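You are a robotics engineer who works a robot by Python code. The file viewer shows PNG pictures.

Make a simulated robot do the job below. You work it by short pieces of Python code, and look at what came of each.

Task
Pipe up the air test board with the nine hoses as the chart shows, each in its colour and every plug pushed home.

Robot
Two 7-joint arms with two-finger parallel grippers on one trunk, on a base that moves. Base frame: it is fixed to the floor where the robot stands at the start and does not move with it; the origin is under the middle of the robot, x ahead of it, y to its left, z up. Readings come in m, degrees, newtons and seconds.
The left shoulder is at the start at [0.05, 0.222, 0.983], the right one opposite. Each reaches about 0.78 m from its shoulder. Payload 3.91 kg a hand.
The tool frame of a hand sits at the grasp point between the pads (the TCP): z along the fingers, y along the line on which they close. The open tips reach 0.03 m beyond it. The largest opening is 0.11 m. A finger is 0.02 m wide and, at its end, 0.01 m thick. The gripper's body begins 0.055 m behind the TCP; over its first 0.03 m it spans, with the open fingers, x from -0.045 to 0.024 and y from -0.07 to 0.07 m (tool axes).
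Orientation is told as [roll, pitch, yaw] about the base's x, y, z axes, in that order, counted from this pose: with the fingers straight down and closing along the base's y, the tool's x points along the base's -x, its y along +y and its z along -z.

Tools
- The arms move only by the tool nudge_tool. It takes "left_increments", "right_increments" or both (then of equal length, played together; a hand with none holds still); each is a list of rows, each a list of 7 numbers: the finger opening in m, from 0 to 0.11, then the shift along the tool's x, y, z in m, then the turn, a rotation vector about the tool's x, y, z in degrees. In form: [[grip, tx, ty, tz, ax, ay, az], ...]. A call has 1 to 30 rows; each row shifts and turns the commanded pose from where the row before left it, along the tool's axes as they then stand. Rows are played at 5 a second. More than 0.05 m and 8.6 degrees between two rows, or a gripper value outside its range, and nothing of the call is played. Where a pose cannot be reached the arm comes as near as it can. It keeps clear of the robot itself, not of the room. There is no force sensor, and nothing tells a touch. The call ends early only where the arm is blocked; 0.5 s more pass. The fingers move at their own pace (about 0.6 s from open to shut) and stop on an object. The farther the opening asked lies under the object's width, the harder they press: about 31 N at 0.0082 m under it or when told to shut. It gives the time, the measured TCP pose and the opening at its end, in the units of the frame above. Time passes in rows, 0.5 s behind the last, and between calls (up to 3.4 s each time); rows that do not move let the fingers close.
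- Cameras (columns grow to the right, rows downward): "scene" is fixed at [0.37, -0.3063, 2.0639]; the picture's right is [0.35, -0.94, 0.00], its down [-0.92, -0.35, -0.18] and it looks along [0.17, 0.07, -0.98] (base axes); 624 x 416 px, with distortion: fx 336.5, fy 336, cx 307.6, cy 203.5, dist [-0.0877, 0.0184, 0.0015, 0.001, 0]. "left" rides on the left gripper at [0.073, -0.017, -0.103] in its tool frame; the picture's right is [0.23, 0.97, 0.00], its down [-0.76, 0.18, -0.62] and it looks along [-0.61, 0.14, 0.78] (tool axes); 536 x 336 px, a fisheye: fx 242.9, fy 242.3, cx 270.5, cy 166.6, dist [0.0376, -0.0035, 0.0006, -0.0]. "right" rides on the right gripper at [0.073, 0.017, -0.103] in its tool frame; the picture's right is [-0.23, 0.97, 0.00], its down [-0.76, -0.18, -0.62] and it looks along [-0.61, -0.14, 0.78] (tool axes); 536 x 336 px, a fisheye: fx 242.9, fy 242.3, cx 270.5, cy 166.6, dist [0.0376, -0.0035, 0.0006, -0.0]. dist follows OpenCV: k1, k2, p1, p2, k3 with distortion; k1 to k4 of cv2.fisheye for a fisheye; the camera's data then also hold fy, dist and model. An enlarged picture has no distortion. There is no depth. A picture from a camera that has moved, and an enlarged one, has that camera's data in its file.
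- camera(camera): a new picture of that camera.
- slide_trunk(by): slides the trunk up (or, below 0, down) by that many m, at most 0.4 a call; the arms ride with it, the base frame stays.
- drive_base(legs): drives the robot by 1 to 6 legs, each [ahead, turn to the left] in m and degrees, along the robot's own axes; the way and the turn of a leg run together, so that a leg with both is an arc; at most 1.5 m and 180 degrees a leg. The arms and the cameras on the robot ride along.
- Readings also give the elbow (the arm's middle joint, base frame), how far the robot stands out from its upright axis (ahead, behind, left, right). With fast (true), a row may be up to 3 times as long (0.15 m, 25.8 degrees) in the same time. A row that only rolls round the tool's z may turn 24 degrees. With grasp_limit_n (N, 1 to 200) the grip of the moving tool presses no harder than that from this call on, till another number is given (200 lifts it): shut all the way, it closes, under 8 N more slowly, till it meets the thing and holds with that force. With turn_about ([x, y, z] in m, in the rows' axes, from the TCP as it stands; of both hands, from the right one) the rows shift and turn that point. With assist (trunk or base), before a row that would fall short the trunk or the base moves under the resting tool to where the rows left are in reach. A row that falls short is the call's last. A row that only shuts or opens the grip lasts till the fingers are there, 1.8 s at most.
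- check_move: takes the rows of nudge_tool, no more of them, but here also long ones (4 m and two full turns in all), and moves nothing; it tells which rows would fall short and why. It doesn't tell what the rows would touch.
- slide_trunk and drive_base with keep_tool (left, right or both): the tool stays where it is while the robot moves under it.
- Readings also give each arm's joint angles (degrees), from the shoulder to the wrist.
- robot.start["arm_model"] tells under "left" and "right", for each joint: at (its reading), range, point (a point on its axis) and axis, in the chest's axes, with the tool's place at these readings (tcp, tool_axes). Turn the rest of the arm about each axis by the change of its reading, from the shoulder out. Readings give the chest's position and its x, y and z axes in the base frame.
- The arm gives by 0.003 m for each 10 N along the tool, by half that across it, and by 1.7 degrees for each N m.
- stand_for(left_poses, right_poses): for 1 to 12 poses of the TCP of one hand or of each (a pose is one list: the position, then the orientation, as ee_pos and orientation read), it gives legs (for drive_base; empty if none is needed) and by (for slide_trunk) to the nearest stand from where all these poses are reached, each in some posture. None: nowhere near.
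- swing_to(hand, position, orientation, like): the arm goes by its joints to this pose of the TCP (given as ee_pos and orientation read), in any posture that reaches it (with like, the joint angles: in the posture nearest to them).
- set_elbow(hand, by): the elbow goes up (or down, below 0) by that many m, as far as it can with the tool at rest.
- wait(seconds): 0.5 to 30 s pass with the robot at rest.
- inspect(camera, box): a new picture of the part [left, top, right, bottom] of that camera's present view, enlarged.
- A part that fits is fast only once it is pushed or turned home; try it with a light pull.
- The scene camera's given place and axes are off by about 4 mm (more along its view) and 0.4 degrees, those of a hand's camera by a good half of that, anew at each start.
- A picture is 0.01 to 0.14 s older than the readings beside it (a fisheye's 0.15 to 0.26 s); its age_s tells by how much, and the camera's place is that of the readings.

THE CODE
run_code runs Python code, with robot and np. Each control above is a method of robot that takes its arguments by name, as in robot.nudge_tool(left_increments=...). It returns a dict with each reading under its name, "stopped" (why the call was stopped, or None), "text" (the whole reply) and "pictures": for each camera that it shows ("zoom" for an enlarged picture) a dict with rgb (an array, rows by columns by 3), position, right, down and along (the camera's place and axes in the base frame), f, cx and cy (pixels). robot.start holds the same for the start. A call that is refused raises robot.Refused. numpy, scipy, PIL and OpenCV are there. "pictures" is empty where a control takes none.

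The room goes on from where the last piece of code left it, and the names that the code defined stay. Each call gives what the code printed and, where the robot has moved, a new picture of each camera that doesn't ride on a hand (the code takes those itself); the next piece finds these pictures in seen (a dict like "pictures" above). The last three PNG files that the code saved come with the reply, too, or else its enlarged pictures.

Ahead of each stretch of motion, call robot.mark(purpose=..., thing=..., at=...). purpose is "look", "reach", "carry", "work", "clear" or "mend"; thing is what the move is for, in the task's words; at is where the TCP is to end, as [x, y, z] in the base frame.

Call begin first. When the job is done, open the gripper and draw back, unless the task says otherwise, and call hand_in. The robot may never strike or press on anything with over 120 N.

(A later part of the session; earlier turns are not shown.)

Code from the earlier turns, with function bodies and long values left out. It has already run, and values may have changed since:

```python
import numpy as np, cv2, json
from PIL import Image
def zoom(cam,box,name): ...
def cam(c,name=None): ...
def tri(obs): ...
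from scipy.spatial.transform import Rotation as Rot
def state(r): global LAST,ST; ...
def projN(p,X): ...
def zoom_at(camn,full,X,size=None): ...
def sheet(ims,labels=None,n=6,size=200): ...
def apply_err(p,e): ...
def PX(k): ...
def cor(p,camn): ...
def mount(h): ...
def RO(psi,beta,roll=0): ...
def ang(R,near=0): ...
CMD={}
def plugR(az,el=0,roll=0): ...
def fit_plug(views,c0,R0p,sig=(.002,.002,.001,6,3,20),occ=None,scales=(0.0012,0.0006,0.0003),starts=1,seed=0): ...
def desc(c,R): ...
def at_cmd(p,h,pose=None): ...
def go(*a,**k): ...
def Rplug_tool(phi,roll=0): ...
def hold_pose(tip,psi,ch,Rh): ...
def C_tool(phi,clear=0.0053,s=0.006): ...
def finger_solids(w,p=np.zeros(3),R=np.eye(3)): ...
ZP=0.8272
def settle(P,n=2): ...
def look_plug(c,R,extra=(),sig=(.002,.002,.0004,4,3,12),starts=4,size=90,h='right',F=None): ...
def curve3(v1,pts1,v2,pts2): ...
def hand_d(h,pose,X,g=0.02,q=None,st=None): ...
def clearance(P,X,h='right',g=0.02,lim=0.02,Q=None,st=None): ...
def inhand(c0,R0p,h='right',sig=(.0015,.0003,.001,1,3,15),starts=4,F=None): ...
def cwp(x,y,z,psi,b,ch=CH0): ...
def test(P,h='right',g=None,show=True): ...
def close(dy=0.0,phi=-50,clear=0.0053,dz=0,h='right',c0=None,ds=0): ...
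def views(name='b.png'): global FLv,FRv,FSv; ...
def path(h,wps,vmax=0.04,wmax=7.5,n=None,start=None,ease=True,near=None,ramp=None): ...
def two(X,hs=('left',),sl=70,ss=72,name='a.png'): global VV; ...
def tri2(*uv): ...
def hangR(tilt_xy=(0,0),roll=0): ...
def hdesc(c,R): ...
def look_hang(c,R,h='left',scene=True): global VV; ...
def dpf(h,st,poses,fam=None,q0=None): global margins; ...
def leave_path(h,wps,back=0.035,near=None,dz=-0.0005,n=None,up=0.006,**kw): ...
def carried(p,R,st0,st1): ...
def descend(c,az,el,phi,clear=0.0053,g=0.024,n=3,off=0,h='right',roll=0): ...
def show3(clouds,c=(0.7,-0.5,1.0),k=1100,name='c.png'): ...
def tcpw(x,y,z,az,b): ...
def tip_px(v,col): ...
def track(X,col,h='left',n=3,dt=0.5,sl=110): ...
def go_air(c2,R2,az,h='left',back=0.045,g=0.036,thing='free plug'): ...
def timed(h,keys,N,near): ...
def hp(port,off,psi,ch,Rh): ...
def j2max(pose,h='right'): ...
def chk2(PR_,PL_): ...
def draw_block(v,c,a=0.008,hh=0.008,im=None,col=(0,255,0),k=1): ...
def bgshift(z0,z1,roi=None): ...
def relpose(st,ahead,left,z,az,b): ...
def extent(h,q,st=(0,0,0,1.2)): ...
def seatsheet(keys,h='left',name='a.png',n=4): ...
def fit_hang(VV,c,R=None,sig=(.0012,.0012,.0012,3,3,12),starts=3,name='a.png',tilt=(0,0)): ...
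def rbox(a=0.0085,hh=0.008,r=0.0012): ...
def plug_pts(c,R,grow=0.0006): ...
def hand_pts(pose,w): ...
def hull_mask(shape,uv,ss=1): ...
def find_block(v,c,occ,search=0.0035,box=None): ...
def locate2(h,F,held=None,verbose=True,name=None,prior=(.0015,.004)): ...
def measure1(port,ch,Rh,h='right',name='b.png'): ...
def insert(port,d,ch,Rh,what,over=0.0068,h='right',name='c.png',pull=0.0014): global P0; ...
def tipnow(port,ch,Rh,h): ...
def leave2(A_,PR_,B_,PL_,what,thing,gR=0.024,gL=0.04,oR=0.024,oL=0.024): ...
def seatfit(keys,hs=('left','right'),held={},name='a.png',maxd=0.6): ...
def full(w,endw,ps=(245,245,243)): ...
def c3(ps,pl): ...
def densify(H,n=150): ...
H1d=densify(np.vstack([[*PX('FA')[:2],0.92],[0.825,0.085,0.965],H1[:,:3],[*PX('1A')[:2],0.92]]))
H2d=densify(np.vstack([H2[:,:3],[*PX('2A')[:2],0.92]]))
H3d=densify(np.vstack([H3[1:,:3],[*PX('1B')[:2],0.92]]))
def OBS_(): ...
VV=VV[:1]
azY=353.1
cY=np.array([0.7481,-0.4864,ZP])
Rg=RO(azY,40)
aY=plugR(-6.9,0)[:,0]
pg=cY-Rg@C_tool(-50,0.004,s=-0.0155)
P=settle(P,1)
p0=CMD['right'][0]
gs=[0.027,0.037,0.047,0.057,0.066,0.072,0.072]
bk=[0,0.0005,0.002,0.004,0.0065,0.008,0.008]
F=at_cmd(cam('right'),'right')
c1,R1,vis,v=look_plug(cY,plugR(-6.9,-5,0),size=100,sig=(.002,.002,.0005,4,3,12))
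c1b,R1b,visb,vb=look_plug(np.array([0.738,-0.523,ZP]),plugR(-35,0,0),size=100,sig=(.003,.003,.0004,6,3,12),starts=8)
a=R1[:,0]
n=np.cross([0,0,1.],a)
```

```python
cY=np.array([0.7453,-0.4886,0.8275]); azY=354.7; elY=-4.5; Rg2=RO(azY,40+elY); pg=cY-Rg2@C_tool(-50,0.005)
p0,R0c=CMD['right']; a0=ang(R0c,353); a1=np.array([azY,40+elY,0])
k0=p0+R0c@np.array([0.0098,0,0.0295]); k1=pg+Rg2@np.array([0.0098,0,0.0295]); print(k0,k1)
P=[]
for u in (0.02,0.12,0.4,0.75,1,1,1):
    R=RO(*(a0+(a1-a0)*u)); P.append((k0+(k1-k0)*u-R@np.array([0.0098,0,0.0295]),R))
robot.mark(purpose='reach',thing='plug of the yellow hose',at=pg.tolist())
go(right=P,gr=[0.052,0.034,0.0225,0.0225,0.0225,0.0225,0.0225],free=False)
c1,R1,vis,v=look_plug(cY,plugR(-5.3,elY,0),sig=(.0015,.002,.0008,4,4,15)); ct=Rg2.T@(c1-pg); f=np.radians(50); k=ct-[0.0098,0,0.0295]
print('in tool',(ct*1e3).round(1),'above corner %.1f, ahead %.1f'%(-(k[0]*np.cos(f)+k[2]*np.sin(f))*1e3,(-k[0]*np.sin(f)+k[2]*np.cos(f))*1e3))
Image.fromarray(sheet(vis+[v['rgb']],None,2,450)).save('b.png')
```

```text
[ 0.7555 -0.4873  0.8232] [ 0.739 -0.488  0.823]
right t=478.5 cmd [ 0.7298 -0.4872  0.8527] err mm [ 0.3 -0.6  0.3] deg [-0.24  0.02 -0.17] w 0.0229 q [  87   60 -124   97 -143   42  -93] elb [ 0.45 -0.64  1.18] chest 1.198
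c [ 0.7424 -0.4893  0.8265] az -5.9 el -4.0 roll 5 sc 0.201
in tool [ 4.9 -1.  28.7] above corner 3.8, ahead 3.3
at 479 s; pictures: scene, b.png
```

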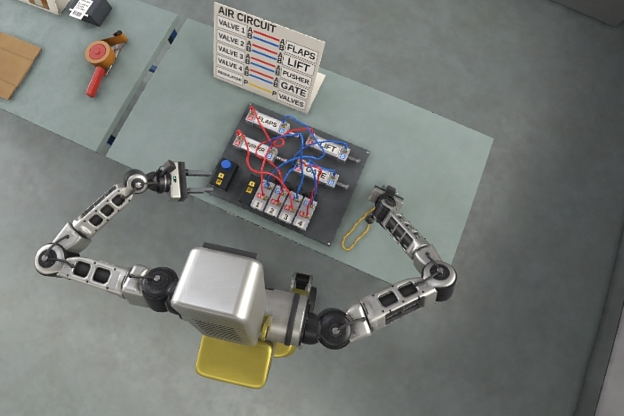

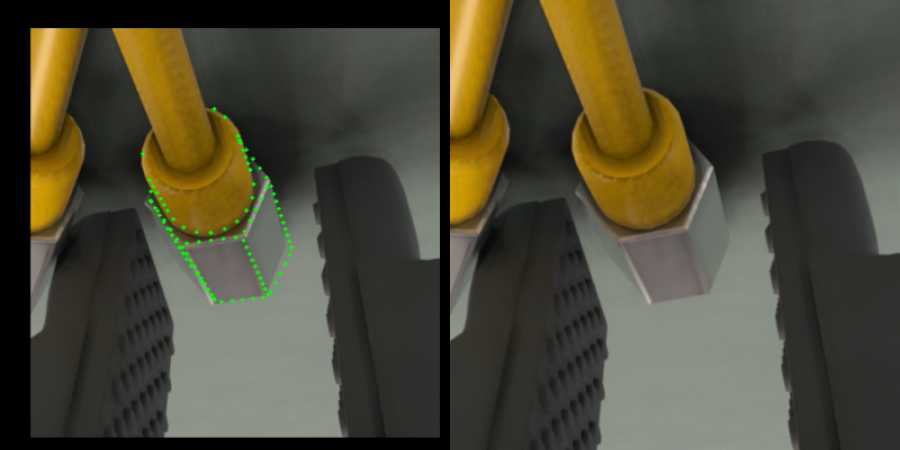

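```python
F=at_cmd(cam('right'),'right'); v=at_cmd(zoom_at('right',F,np.array([0.738,-0.497,0.828]),130),'right'); occ=finger_solids(LAST['right_gripper_width'],*CMD['right'])
out=[]
for x0 in (0.738,0.741,0.744):
    for r0 in (-6,4):
        out.append(fit_plug([v],np.array([x0,-0.4888,0.8275]),plugR(-5.5,-4,r0),sig=(.002,.002,.0005,3,3,8),starts=2,occ=occ,scales=(0.0012,0.0006,0.0003,0.00015)))
out.sort(key=lambda o:-o[2])
for o in out[:4]: ct=Rg2.T@(o[0]-pg); print(desc(o[0],o[1]),round(o[2],3),(ct*1e3).round(1))
ob=fit_plug([v],np.array([0.727,-0.519,ZP]),plugR(-42,0,0),sig=(.003,.003,.0004,5,3,10),starts=8,occ=occ,scales=(0.0012,0.0006,0.0003)); print(desc(ob[0],ob[1]),ob[2])
Image.fromarray(sheet([out[0][3][0],ob[3][0],v['rgb']],None,3,500)).save('a.png')
```

```text
c [ 0.7405 -0.4889  0.8274] az -5.8 el -4.3 roll 5 0.201 [ 5.9 -0.8 26.8]
c [ 0.74   -0.4889  0.8275] az -6.1 el -5.0 roll 6 0.198 [ 6.3 -0.8 26.4]
c [ 0.7405 -0.4892  0.8272] az -6.5 el -4.7 roll 2 0.196 [ 6.  -1.1 27. ]
c [ 0.74   -0.4892  0.8275] az -6.9 el -4.9 roll 2 0.194 [ 6.3 -1.1 26.5]
c [ 0.7291 -0.5152  0.8271] az -35.5 el -0.1 roll 1 0.30181206550335926
at 479 s; pictures: a.png
```

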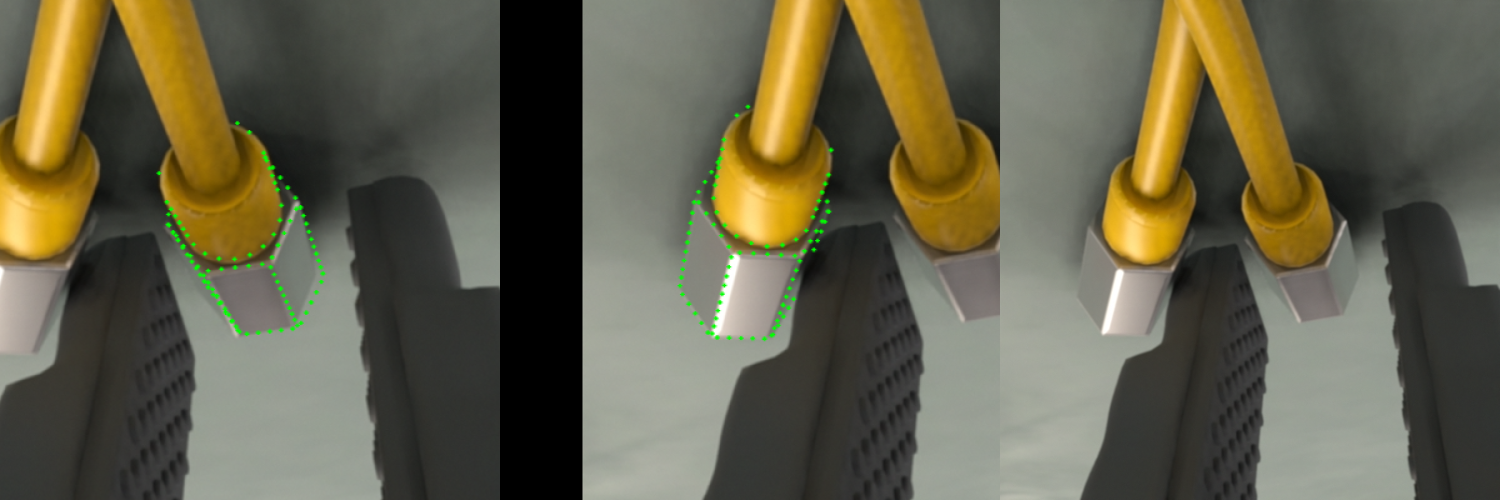

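```python
p0,R=CMD['right']; aY=plugR(-5.8,0)[:,0]; d=-aY*0.0055+np.array([0,-0.0003,0])
go(right=[(p0+d*u,R) for u in (0.5,1,1,1)],gr=[0.0225,0.0185,0.0185,0.0185],free=False)
def lookY(c):
    F=at_cmd(cam('right'),'right'); v=at_cmd(zoom_at('right',F,np.array(c),100),'right'); occ=finger_solids(LAST['right_gripper_width'],*CMD['right']); out=[]
    for dx in (-0.003,0,0.002):
        for r0 in (-4,5): out.append(fit_plug([v],np.array(c)+[dx,0,0],plugR(-5.8,-4.5,r0),sig=(.002,.002,.0005,3,3,8),starts=2,occ=occ,scales=(0.0012,0.0006,0.0003,0.00015)))
    out.sort(key=lambda o:-o[2]); p,R=CMD['right']; f=np.radians(50)
    for o in out[:3]: ct=R.T@(o[0]-p); k=ct-[0.0098,0,0.0295]; print(desc(o[0],o[1]),round(o[2],3),(ct*1e3).round(1),'above %.1f ahead %.1f'%(-(k[0]*np.cos(f)+k[2]*np.sin(f))*1e3,(-k[0]*np.sin(f)+k[2]*np.cos(f))*1e3))
    Image.fromarray(sheet([out[0][3][0],v['rgb']],None,2,500)).save('a.png')
lookY([0.7402,-0.4889,0.8275])
```

```text
right t=479.4 cmd [ 0.7244 -0.4869  0.8527] err mm [-0.1  0.2  0.3] deg [-0.33 -0.07 -0.23] w 0.0192 q [  87   60 -124   99 -144   43  -93] elb [ 0.45 -0.64  1.18] chest 1.198
c [ 0.7394 -0.4898  0.8275] az -6.9 el -4.8 roll -0 0.212 [ 2.2 -1.5 29.4] above 5.0 ahead 5.7
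c [ 0.7396 -0.4898  0.8275] az -6.9 el -4.8 roll -1 0.211 [ 2.1 -1.5 29.5] above 5.0 ahead 5.9
c [ 0.7392 -0.4898  0.8276] az -6.9 el -4.9 roll -1 0.21 [ 2.3 -1.5 29.1] above 5.1 ahead 5.5
at 479 s; pictures: scene, a.png
```

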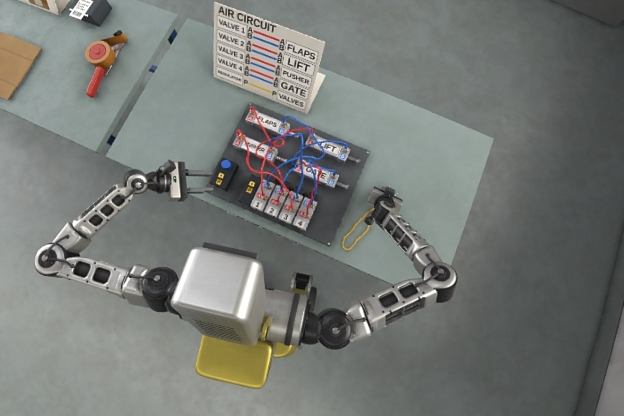

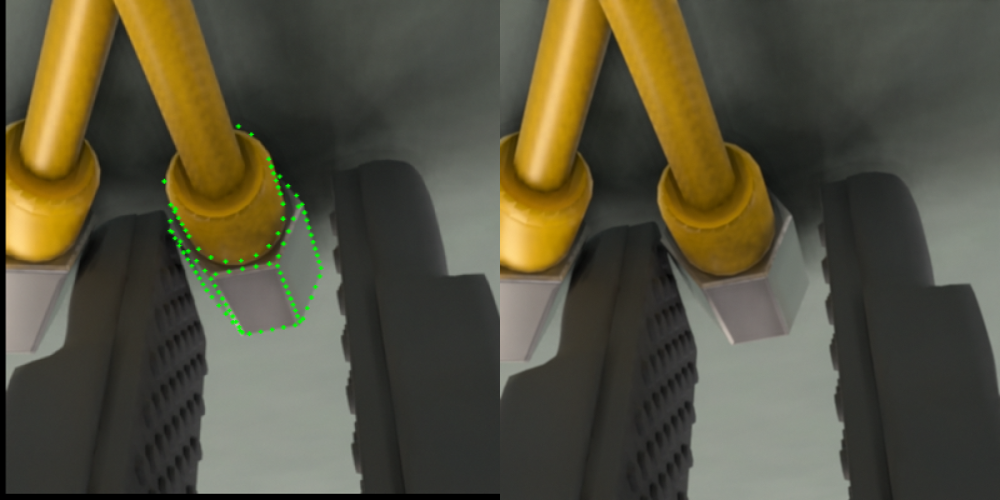

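```python
chR,RhR=close(dy=-0.0008,c0=np.array([0.0022,0,0.0294]))
```

```text
right t=480.3 cmd [ 0.7243 -0.4877  0.8527] err mm [-1.1 -1.5  0.6] deg [-0.33 -0.07 -0.23] w 0.0142 q [  87   60 -124   99 -144   42  -93] elb [ 0.45 -0.64  1.18] chest 1.198
right in hand c [ 1.91  0.11 29.54] phi -49.5 side -0.6 roll -0 tip [-14.8   -0.13  43.84] sc 0.258
at 480 s; pictures: scene, a.png
```

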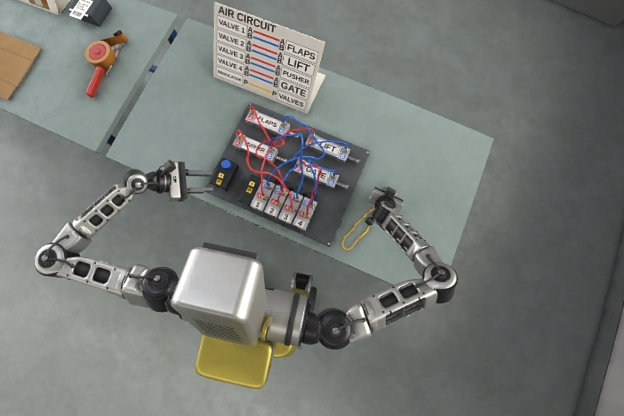

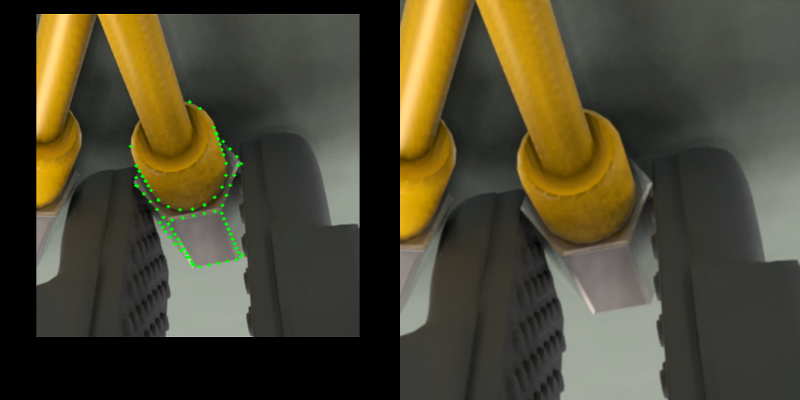

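```python
p0=CMD['right'][0]
P1=path('right',[(p0+[-0.003,0,0.03],353,34),cwp(0.68,-0.49,0.98,312,0),cwp(0.615,-0.485,1.12,262,-38),cwp(0.575,-0.465,1.27,246,-52),cwp(0.535,-0.45,1.375,245,-52)],near=354,ramp=(3,5))
P2=path('right',[cwp(0.49,-0.30,1.385,270,-52),cwp(0.49,-0.18,1.39,265,-50),cwp(0.49,-0.04,1.38,245,-50)],near=245,ramp=(6,6),start=P1[-1])
P3=path('right',[cwp(0.54,-0.03,1.15,220,-50),hp('VP',[0,0,0.09],200,chR,RhR),hp('VP',[0,0,0.006],200,chR,RhR)],near=245,start=P2[-1])
if test(P1+P2+P3) and test(P1):
    robot.mark(purpose='carry',thing='yellow hose',at=P1[-1][0].tolist())
    go(right=settle(P1,1),gr=0.0); views('b.png')
```

```text
right 57 872 9 [  83.   -8. -113.   98. -150.   83.  110.] every row is in reach
right 27 498 10 [ 22. 111.  25.  97. -30.  85. -26.] every row is in reach
right t=486.1 cmd [ 0.5248 -0.4718  1.3913] err mm [-0.  -2.1 -0.4] deg [-0.14 -0.07 -0.06] w 0.0141 q [138  80 -76  98 -46  97 -11] elb [ 0.34 -0.7   1.26] chest 1.203
at 486 s; pictures: scene, b.png
```

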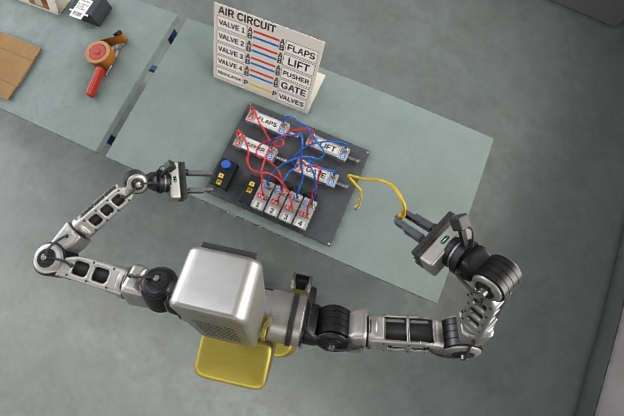

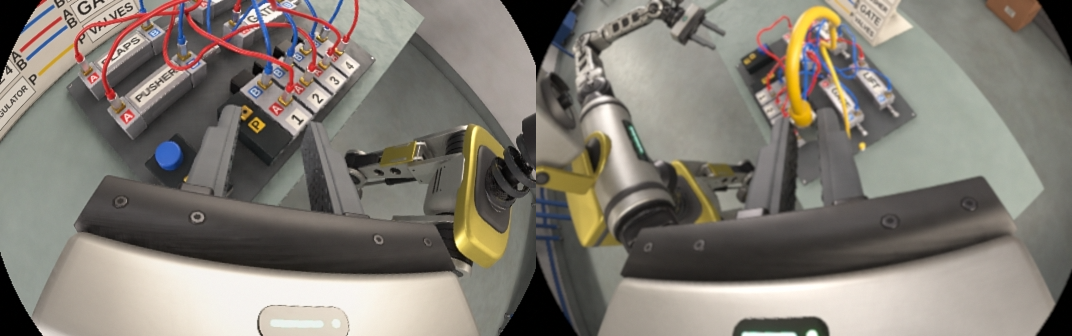

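```python
zs=cor(robot.inspect(camera='scene',box=[330,150,450,270])['pictures']['zoom'],'scene')
zr=at_cmd(robot.inspect(camera='right',box=[200,0,370,170])['pictures']['zoom'],'right')
zs2=cor(robot.inspect(camera='scene',box=[205,115,315,225])['pictures']['zoom'],'scene')
zl2=at_cmd(robot.inspect(camera='left',box=[100,0,320,170])['pictures']['zoom'],'left')
Image.fromarray(zs['rgb']).save('a.png');Image.fromarray(zr['rgb']).save('b.png');Image.fromarray(np.hstack([np.pad(zs2['rgb'],((0,122),(0,0),(0,0))),zl2['rgb']])).save('c.png')
```

```text
at 489 s; pictures: a.png, b.png, c.png
```

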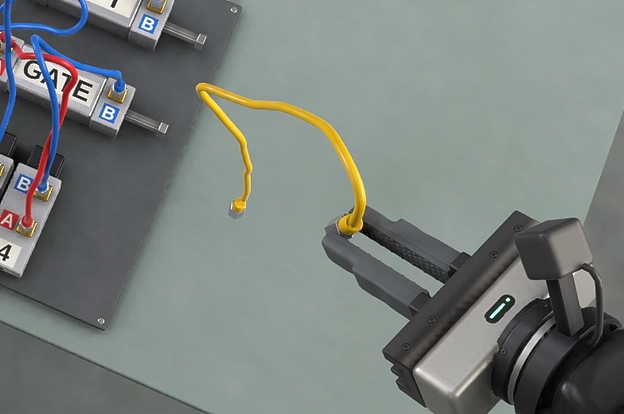

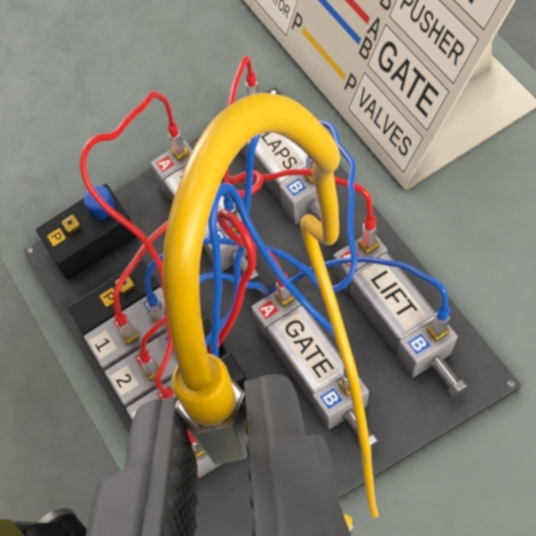

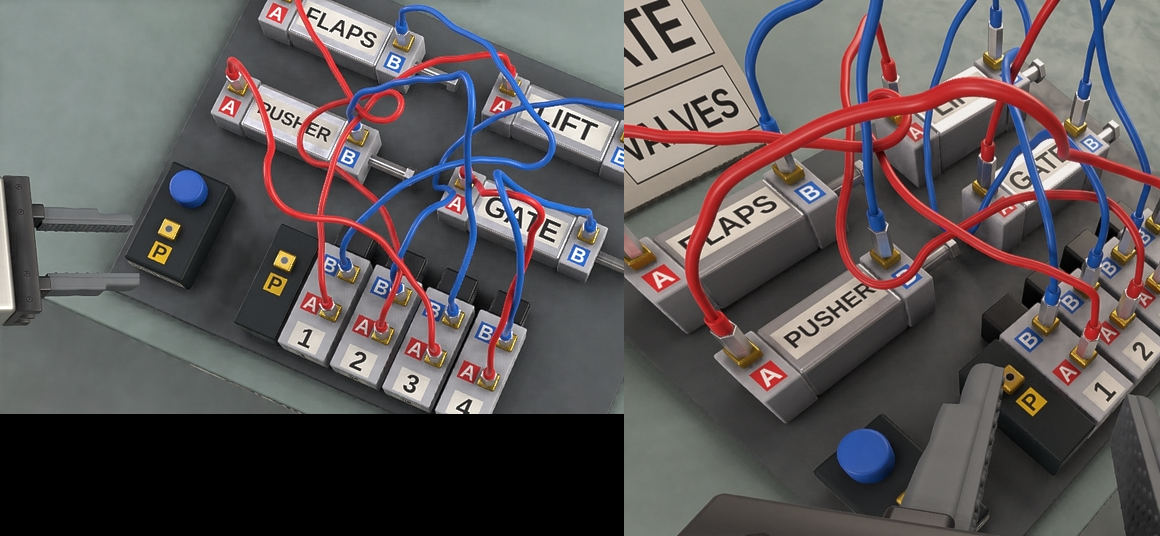

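```python
cH=CMD['right'][0]+CMD['right'][1]@chR; HG=[]
for nm,a,b in (('collar',(239,205),(346,520)),('low',(246,195),(376,515)),('mid',(243,140),(345,340)),('bulge',(200,88),(308,222)),('top',(300,114),(270,105))):
    X,e=tri([(zs,*a),(zr,*b)]); print(nm,X.round(3),(X-cH).round(3),e); HG.append(X-cH)
HG=np.array(HG)
ks=1;kl=1
H4=c3([(234,66),(250,84),(265,125),(270,160),(272,190),(295,213),(330,220),(360,228),(395,257),(422,290),(433,325),(433,348)],[(u-624,v) for u,v in [(712,310),(694,270),(703,205),(745,162),(810,125),(880,107),(950,98),(1010,88),(1045,105),(1065,145),(1110,160),(1159,188)]]) if False else None
for a in [(250,84),(268,140),(272,190),(295,213),(330,220),(360,228),(395,257),(422,290)]:
    print(a,curve3(zs2,[a],zr,[(172,125),(160,97),(148,100),(120,130),(92,142),(84,165),(95,195),(125,222),(150,245),(165,275),(172,320)]))
```

```text
collar [ 0.598 -0.427  1.041] [ 0.063  0.023 -0.334] [0.0036, 0.0036]
low [ 0.621 -0.433  1.009] [ 0.086  0.017 -0.366] [0.0004, 0.0004]
mid [ 0.611 -0.391  1.235] [ 0.076  0.059 -0.139] [0.0052, 0.0052]
bulge [ 0.626 -0.346  1.264] [ 0.09   0.104 -0.111] [0.0024, 0.0024]
top [ 0.587 -0.401  1.392] [0.052 0.049 0.017] [0.0018, 0.0018]
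(250, 84) [(array([0.6909, 0.0414, 1.0172]), 0.0001)]
(268, 140) [(array([ 0.6396, -0.0035,  1.0502]), 0.0001)]
(272, 190) [(array([ 0.5968, -0.0276,  1.0641]), 0.0001)]
(295, 213) [(array([ 0.6275, -0.0035,  0.868 ]), 0.0001)]
(330, 220) [(array([ 0.5892, -0.0834,  1.0676]), 0.0)]
(360, 228) [(array([ 0.5836, -0.1162,  1.1036]), 0.0)]
(395, 257) [(array([ 0.5973, -0.1311,  0.9798]), 0.0)]
(422, 290) [(array([ 0.5801, -0.1654,  0.991 ]), 0.0045)]
at 489 s; pictures: none, as the robot has not moved
```

```python
ps=284
P2=path('right',[cwp(0.49,-0.42,1.38,ps-16,-52),cwp(0.472,-0.32,1.385,ps,-52),cwp(0.472,-0.20,1.385,ps-3,-52),cwp(0.474,-0.11,1.38,266,-51),cwp(0.476,-0.03,1.375,252,-50)],near=243,ramp=(6,6),vmax=0.035,wmax=6)
P3=path('right',[cwp(0.52,-0.03,1.15,220,-50),hp('VP',[-0.03,0,0.09],200,chR,RhR),hp('VP',[0,0,0.006],200,chR,RhR)],near=245,start=P2[-1])
if test(P2+P3) and test(P2):
    robot.mark(purpose='carry',thing='yellow hose',at=P2[-1][0].tolist())
    go(right=settle(P2,1),gr=0.0); views('b.png')
```

```text
right 35 368 13 [  83.   -8. -114.   97. -150.   83.  111.] every row is in reach
right 21 172 14 [150.  18. -94.  95. -48.  52.  21.] every row is in reach
right t=496.9 cmd [ 0.4687 -0.0524  1.3921] err mm [ 0.1 -0.4 -0.7] deg [ 0.15 -0.18 -0.15] w 0.0141 q [153  18 -98  96 -44  49  19] elb [ 0.39 -0.47  1.45] chest 1.200
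at 497 s; pictures: scene, b.png
```

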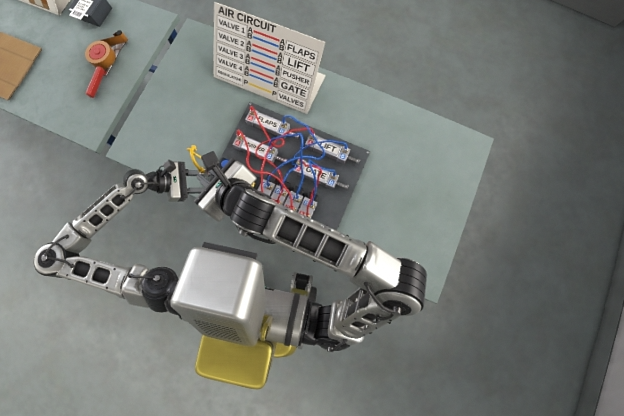

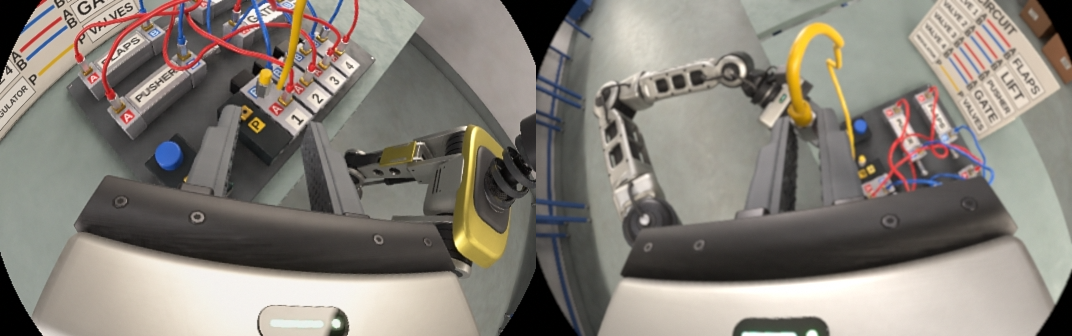

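```python
two(np.array([0.54,0.0,1.0]),hs=('left','right'),sl=90)
```

```text
[500, 500, 754]
at 499 s; pictures: a.png
```

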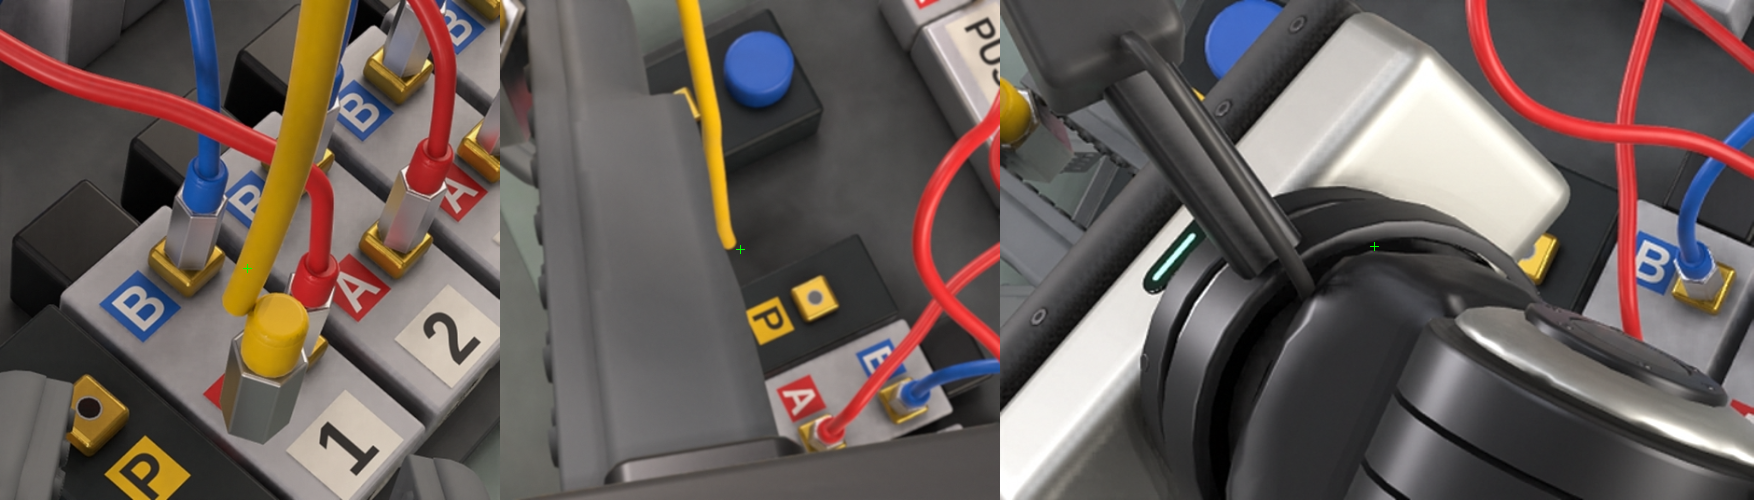

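```python
two(np.array([0.54,0.0,1.0]),hs=('left','right'),sl=90)
```

```text
[500, 500, 754]
at 500 s; pictures: a.png
```

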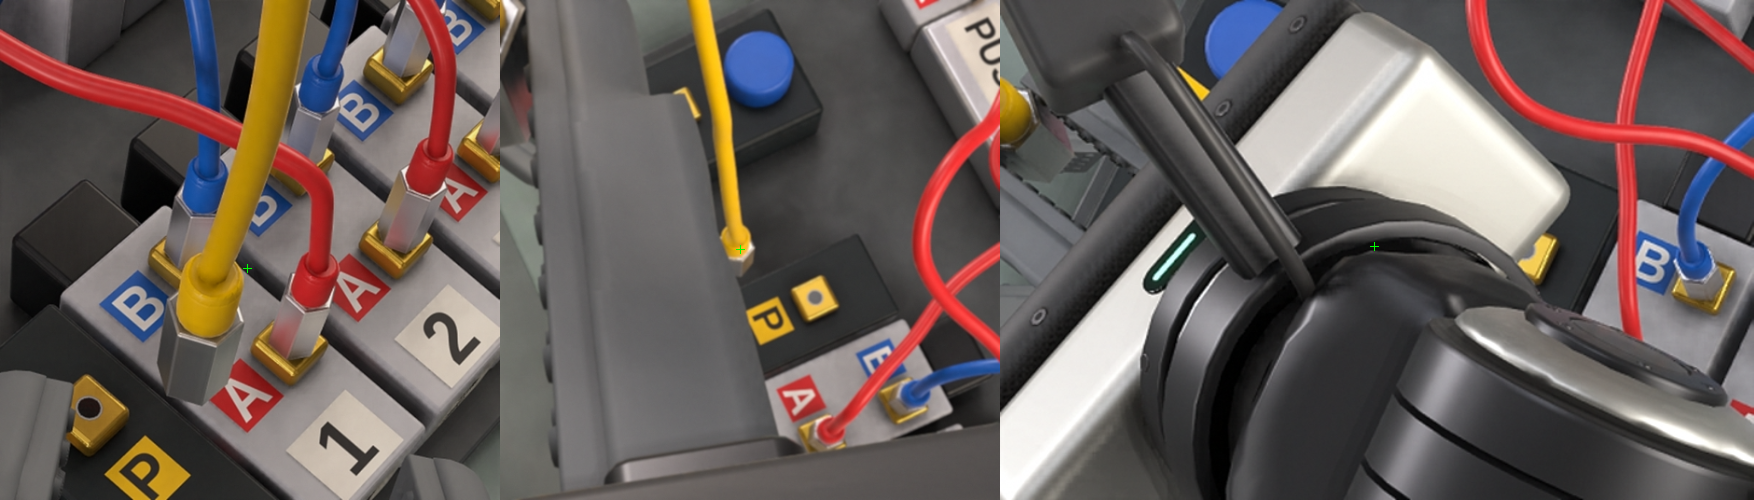

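```python
Xc,e=tri2((214,275),(500+236,238)); print(Xc.round(4),e)
X=Xc-[0,0,0.022]
two(X,hs=('left','right'),sl=70,name='c.png'); VV=VV[:2]
c2,R2=fit_hang(VV,X,sig=(.002,.002,.002,6,6,12),tilt=(0,0))
```

```text
[0.5423 0.0054 0.9998] [0.0014, 0.0014]
[500, 500, 754]
c [0.5426 0.0058 0.9784] lean xy [-0.9 -4.3] deg, flats az 54 sc [0.237, 0.206, 0.199, 0.228]
at 500 s; pictures: c.png, a.png
```

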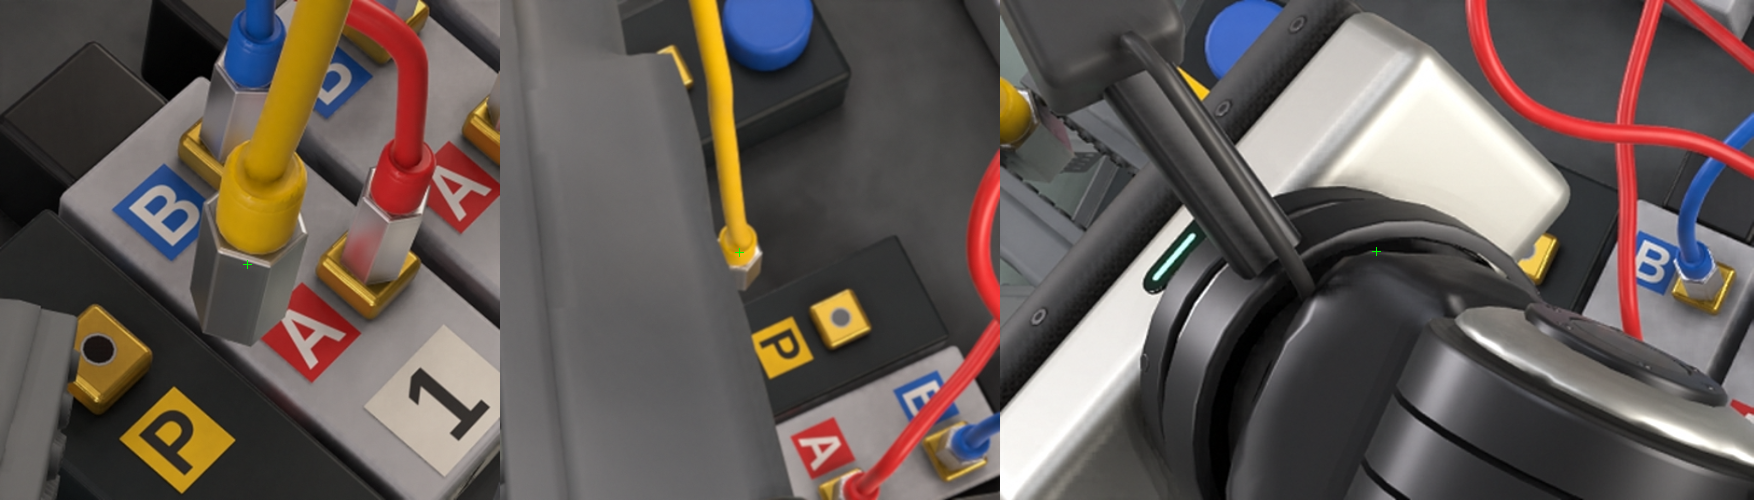

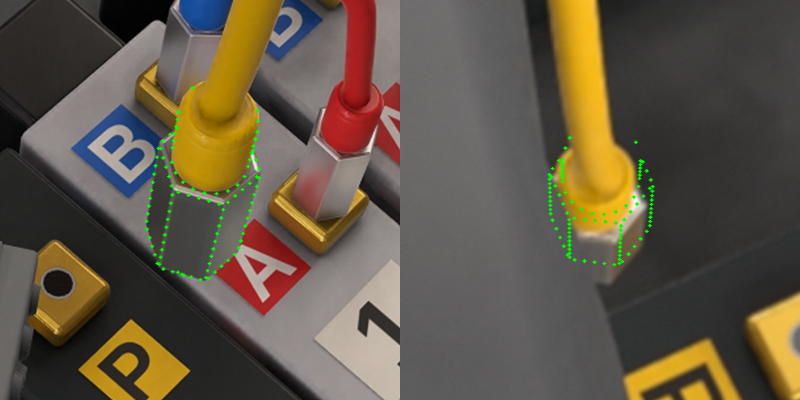

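```python
c2=c2+np.array([-0.002,-0.001,0]); R2=Rot.from_rotvec(np.cross(R2[:,0],hangR((-0.02,-0.06))[:,0])).as_matrix()@R2
c2,R2=go_air(c2,R2,-39,'left',g=0.042,thing='free plug of the yellow hose')
```

```text
left 7 1287 7 [   3.   46.   -7.  133. -115.   66.   -8.] every row is in reach
left t=501.5 cmd [0.5248 0.0188 0.9952] err mm [-2.5  0.4  0.5] deg [ 0.12 -0.15 -0.14] w 0.0412 q [  51   78  -70  134 -115   32   14] elb [0.2  0.31 1.16] chest 1.201
c [0.544  0.0052 0.9781] lean xy [-1.9 -3.7] deg, flats az 53 sc 0.284 | in tool [ 1.6 -2.7 29.2] phi -50.4 side 0.7 roll 28
at 502 s; pictures: scene, b.png
```

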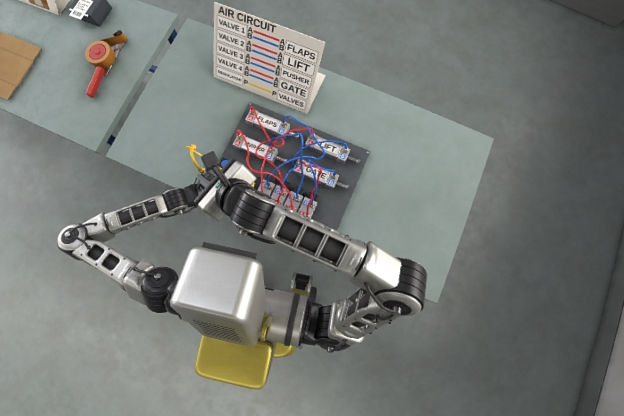

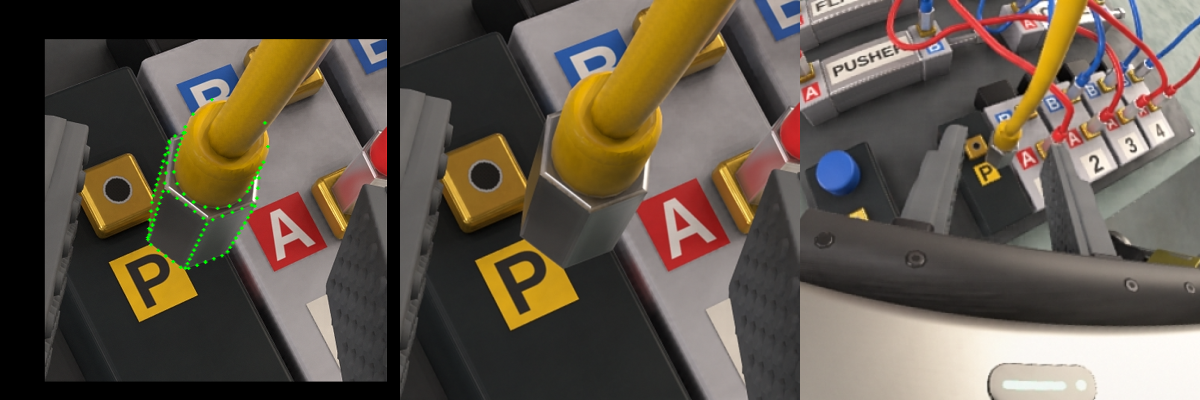

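```python
c2,R2=look_hang(c2,R2,'left')
```

```text
c [0.544  0.0052 0.978 ] lean xy [-1.9 -3.6] deg, flats az 53 sc 0.290 | in tool [ 1.5 -2.7 29.2] phi -50.5 side 0.6 roll 28
at 502 s; pictures: b.png
```

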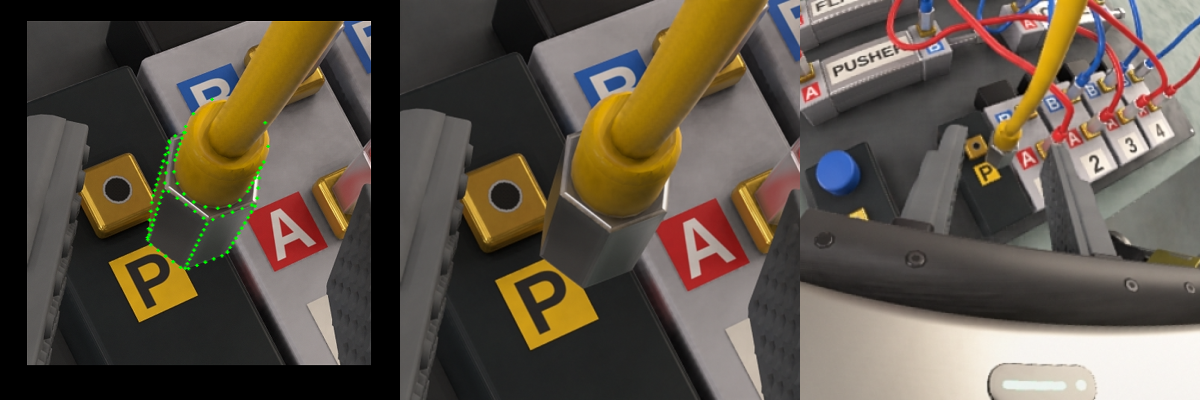

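```python
p,R=CMD['left']; p=p+R@np.array([0.0014,-0.0027,0.0026])
go(left=[(p,R)]*4,gl=[0.031,0.02,0.0,0.0],free=False)
chL,RhL,vis,z=inhand(np.array([-0.0008,0,0.028]),Rplug_tool(-50,28),h='left',sig=(.0015,.0004,.001,2,3,20),starts=6); Image.fromarray(sheet([vis,z['rgb']],None,2,400)).save('a.png')
```

```text
left t=502.8 cmd [0.5284 0.0191 0.9946] err mm [-1.2 -0.3  0.4] deg [ 0.17 -0.05  0.18] w 0.0124 q [  51   78  -70  133 -115   32   13] elb [0.2  0.31 1.15] chest 1.201
left in hand c [-0.7   0.01 28.55] phi -50.2 side 0.2 roll 29 tip [-17.61   0.09  42.62] sc 0.275
at 503 s; pictures: scene, a.png
```

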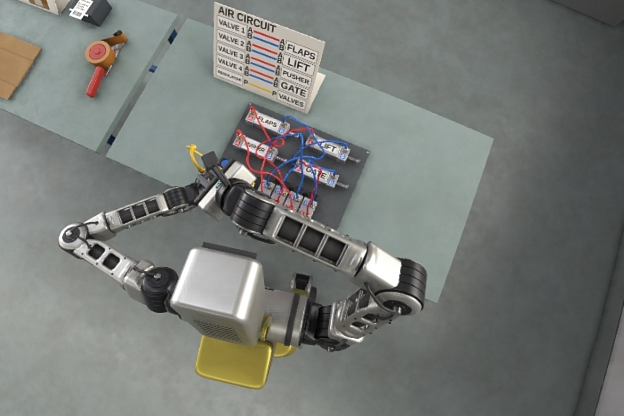

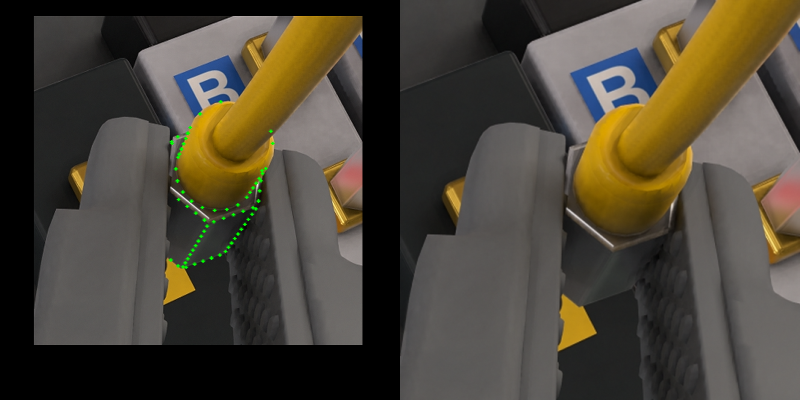

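```python
H4d=densify(np.array([[*PX('PA')[:2],0.92],[0.72,0.085,0.965],[0.691,0.041,1.017],[0.64,-0.0035,1.05],[0.597,-0.028,1.064],[0.589,-0.083,1.06],[0.58,-0.14,1.02],[0.555,-0.178,0.96],[*PX('3A')[:2],0.92]]))
def handcloud(h,pose):
    p,R=pose; g=np.linspace(0,1,6); m=mount(h); B=lambda a,b:np.array([[a[0]+(b[0]-a[0])*i,a[1]+(b[1]-a[1])*j,a[2]+(b[2]-a[2])*k] for i in g for j in np.linspace(0,1,12) for k in g])
    L=np.vstack([B([-.01,-.026,-.055],[.01,.026,.03]),B([-.045,-.07,-.105],[.024,.07,-.055]),B([-.045,-.045,-.2],[.045,.045,-.11]),B(m['position']-0.03,m['position']+0.02)]); return p+L@R.T
N=22; psR=200; psL=138
PR_=timed('right',[(7,*cwp(0.50,-0.035,1.21,230,-50,chR)),(13,*cwp(0.528,-0.028,1.02,207,-50,chR)),(18,*hp('VP',[-0.008,0,0.04],psR,chR,RhR)),(22,*hp('VP',[0,0,0.006],psR,chR,RhR))],N,252)
test(PR_); endR=hold_pose(PX('VP')+[0,0,-0.0105],psR,chR,RhR)
clearance(PR_+[endR],OBS_(),'right',0.015,lim=0.025); clearance(PR_+[endR],np.vstack([H1d,H2d,H3d,H4d]),'right',0.015,lim=0.025)
PL_=timed('left',[(6,*hp('RP',[-0.008,-0.02,0.065],139,chL,RhL)),(11,*hp('RP',[0,0,0.035],psL,chL,RhL)),(16,*hp('RP',[0,0,0.006],psL,chL,RhL))],N,141)
test(PL_,'left'); endL=hold_pose(PX('RP')+[0,0,-0.0105],psL,chL,RhL)
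knob=np.array([[0.61+0.018*np.cos(t),0.10+0.018*np.sin(t),z] for t in np.arange(0,6.3,0.2) for z in (0.88,0.89,0.90)])
clearance(PL_+[endL],OBS_(),'left',0.013,lim=0.025); print('knob',hand_d('left',endL,knob,0.024)[:2])
print('hands',[round(hand_d('left',b,handcloud('right',a),0.02)[0],3) for a,b in zip(PR_+[endR],PL_+[endL])])
print(chk2(PR_+[endR],PL_+[endL]))
```

```text
right max step 0.036 m 4.5 deg
right 22 248 14 [  83.   -8. -113.   97. -150.   83.  111.] every row is in reach
  min 0.002 finger row 22/23 at [ 0.57 -0.02  0.88] | close: 20:fi22 21:fi19 22:fi2
  min 0.020 finger row 17/23 at [ 0.59 -0.05  0.96] | close: 16:fi21 17:fi20 18:fi22 19:fi23 20:fi24 21:fi24 22:ra23
left max step 0.018 m 1.0 deg
left 22 175 12 [ 10.  72. -29. 112. -85.  36. -38.] every row is in reach
  min 0.003 finger row 22/23 at [0.56 0.1  0.88] | close: 12:fi23 13:fi18 14:fi16 15:fi15 16:fi15 17:fi15 18:fi15 19:fi15 20:fi15 21:fi15 22:fi3
knob (np.float64(0.009006602823443654), 'finger')
hands [np.float64(0.236), np.float64(0.228), np.float64(0.216), np.float64(0.203), np.float64(0.191), np.float64(0.178), np.float64(0.167), np.float64(0.16), np.float64(0.149), np.float64(0.131), np.float64(0.114), np.float64(0.102), np.float64(0.097), np.float64(0.095), np.float64(0.088), np.float64(0.074), np.float64(0.062), np.float64(0.057), np.float64(0.054), np.float64(0.053), np.float64(0.054), np.float64(0.054), np.float64(0.054)]
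every row is in reach
at 503 s; pictures: scene
```

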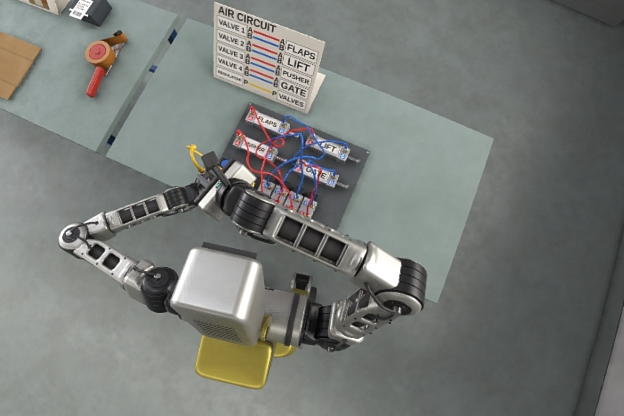

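```python
robot.mark(purpose='carry',thing='yellow hose regulator P - valves P',at=PR_[-1][0].tolist())
go(right=settle(PR_,1),left=settle(PL_,1),gr=0.0,gl=0.0); views('b.png')
_=zoom('scene',[195,115,315,235],'a')
```

```text
right t=507.6 cmd [ 0.5544 -0.0227  0.9264] err mm [ 1.3  0.8 -0.8] deg [ 0.2  -0.3   0.09] w 0.0141 q [  93  -14 -123   97 -142   76  122] elb [ 0.52 -0.29  1.21] chest 1.204
left t=507.6 cmd [0.5501 0.1177 0.9274] err mm [-1.4  1.4 -1.1] deg [-0.05 -0.06 -0.17] w 0.0124 q [ 46  80 -72 112 -74  23 -42] elb [0.19 0.31 1.16] chest 1.204
a 1140.8 493.5 305.9 (414, 624, 3)
at 508 s; pictures: scene, b.png, a.png
```

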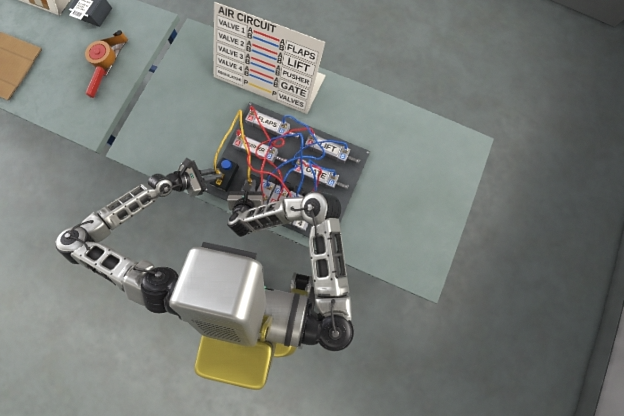

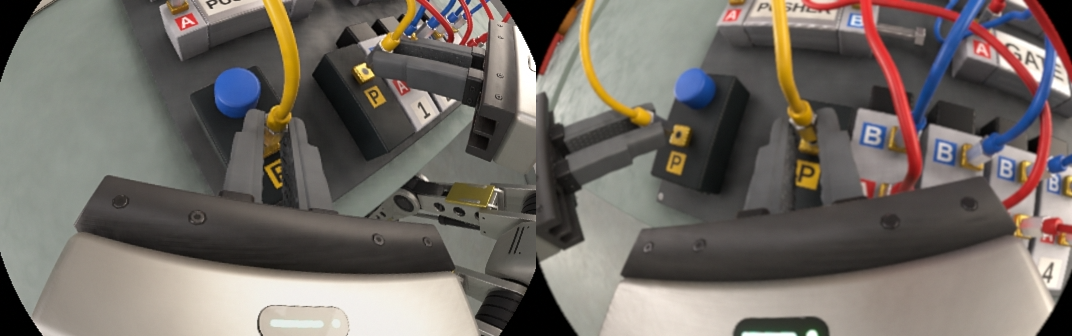

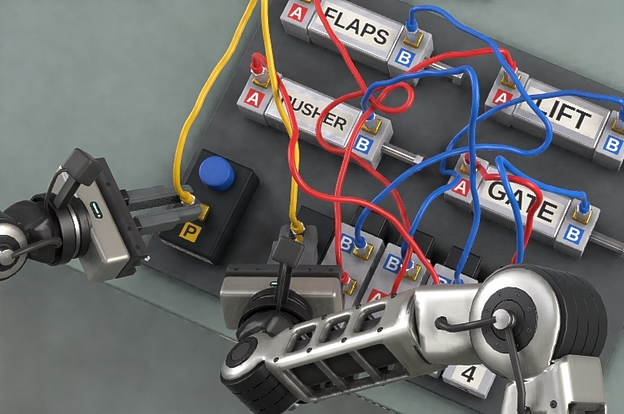

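```python
dL,chL,RhL=measure1('RP',chL,RhL,'left','b.png')
```

```text
left in hand c [-0.67  0.   28.45] phi -50.8 side -0.1 roll 30 tip [-17.71  -0.05  42.37] sc 0.302
left cam shift mm [ 0.14  0.17 -0.22] deg [-0.01  0.02 -0.03] VP:0.0 3B:0.0
tool dev [ 0.08  0.16 -0.22] tip-port [-0.21  0.59  5.73] tilt [-0.2  0.6] axial change -0.09
at 508 s; pictures: c.png, b.png
```

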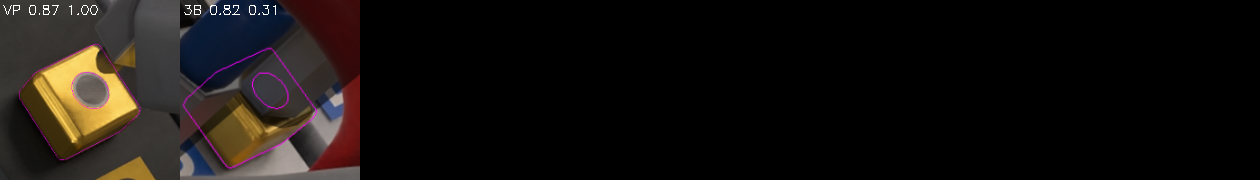

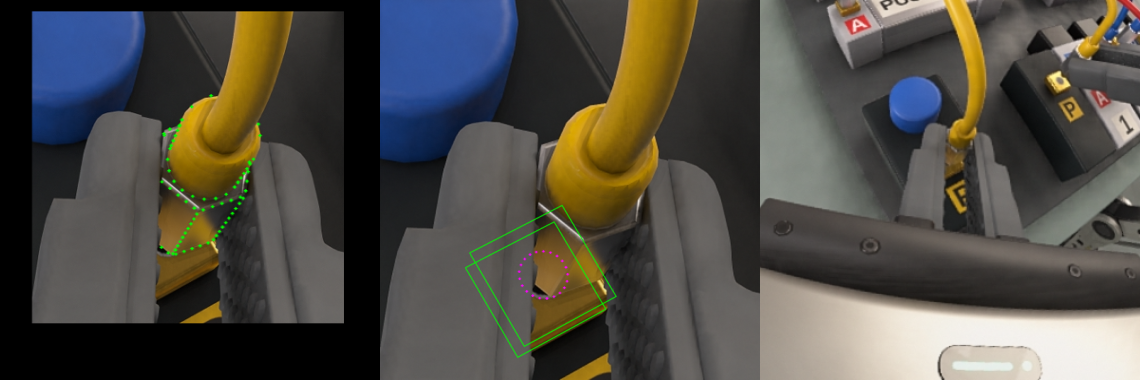

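```python
def side(k,h,held=None,e=None,half=0.025,zc=0.01):
    F=cam(h); e=locate2(h,F,held,verbose=False) if e is None else e; T=PX(k); b=apply_err(at_cmd(F,h),e); dist=np.linalg.norm(T-b['position'])
    z=zoom_at(h,b,T+[0,0,zc],int(np.clip(0.07/dist*243,40,110))); vl=apply_err(at_cmd(z,h),e); x=np.cross(T-vl['position'],[0,0,1.]);x/=np.linalg.norm(x);g=(np.arange(500)/500-0.5)*2*half
    P=T+g[None,:,None]*x+(zc-g)[:,None,None]*np.array([0,0,1.]);uv=projN(vl,P).astype(np.float32);im=cv2.remap(vl['rgb'],uv[...,0],uv[...,1],cv2.INTER_CUBIC); im=(255*(im/255.)**0.75).astype(np.uint8)
    cv2.drawMarker(im,(250,int(250+zc/half*250)),(0,255,0),cv2.MARKER_CROSS,12); print(k,'dist %.2f elev %.0f right-axis'%(dist,np.degrees(np.arcsin((vl['position']-T)[2]/dist))),x.round(2)); return im,vl
im1,v1=side('RP','right',(chR,RhR)); im2,v2=side('VP','left',(chL,RhL))
Image.fromarray(np.hstack([im1,im2])).save('a.png')
dR,chR,RhR=measure1('VP',chR,RhR,'right','b.png')
```

```text
RP dist 0.22 elev 47 right-axis [ 0.98 -0.21  0.  ]
VP dist 0.24 elev 44 right-axis [-0.97 -0.23  0.  ]
right in hand c [ 1.81  0.01 29.32] phi -50.2 side -0.4 roll -1 tip [-15.09  -0.16  43.4 ] sc 0.367
right cam shift mm [1.08 0.35 0.47] deg [ 0.03 -0.15  0.01] RP:0.3 VP:1.8 1B:0.9 2B:0.4
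tool dev [1.38 0.41 0.54] tip-port [1.16 0.41 6.59] tilt [-0.5 -0.4] axial change -0.07
at 508 s; pictures: a.png, c.png, b.png
```

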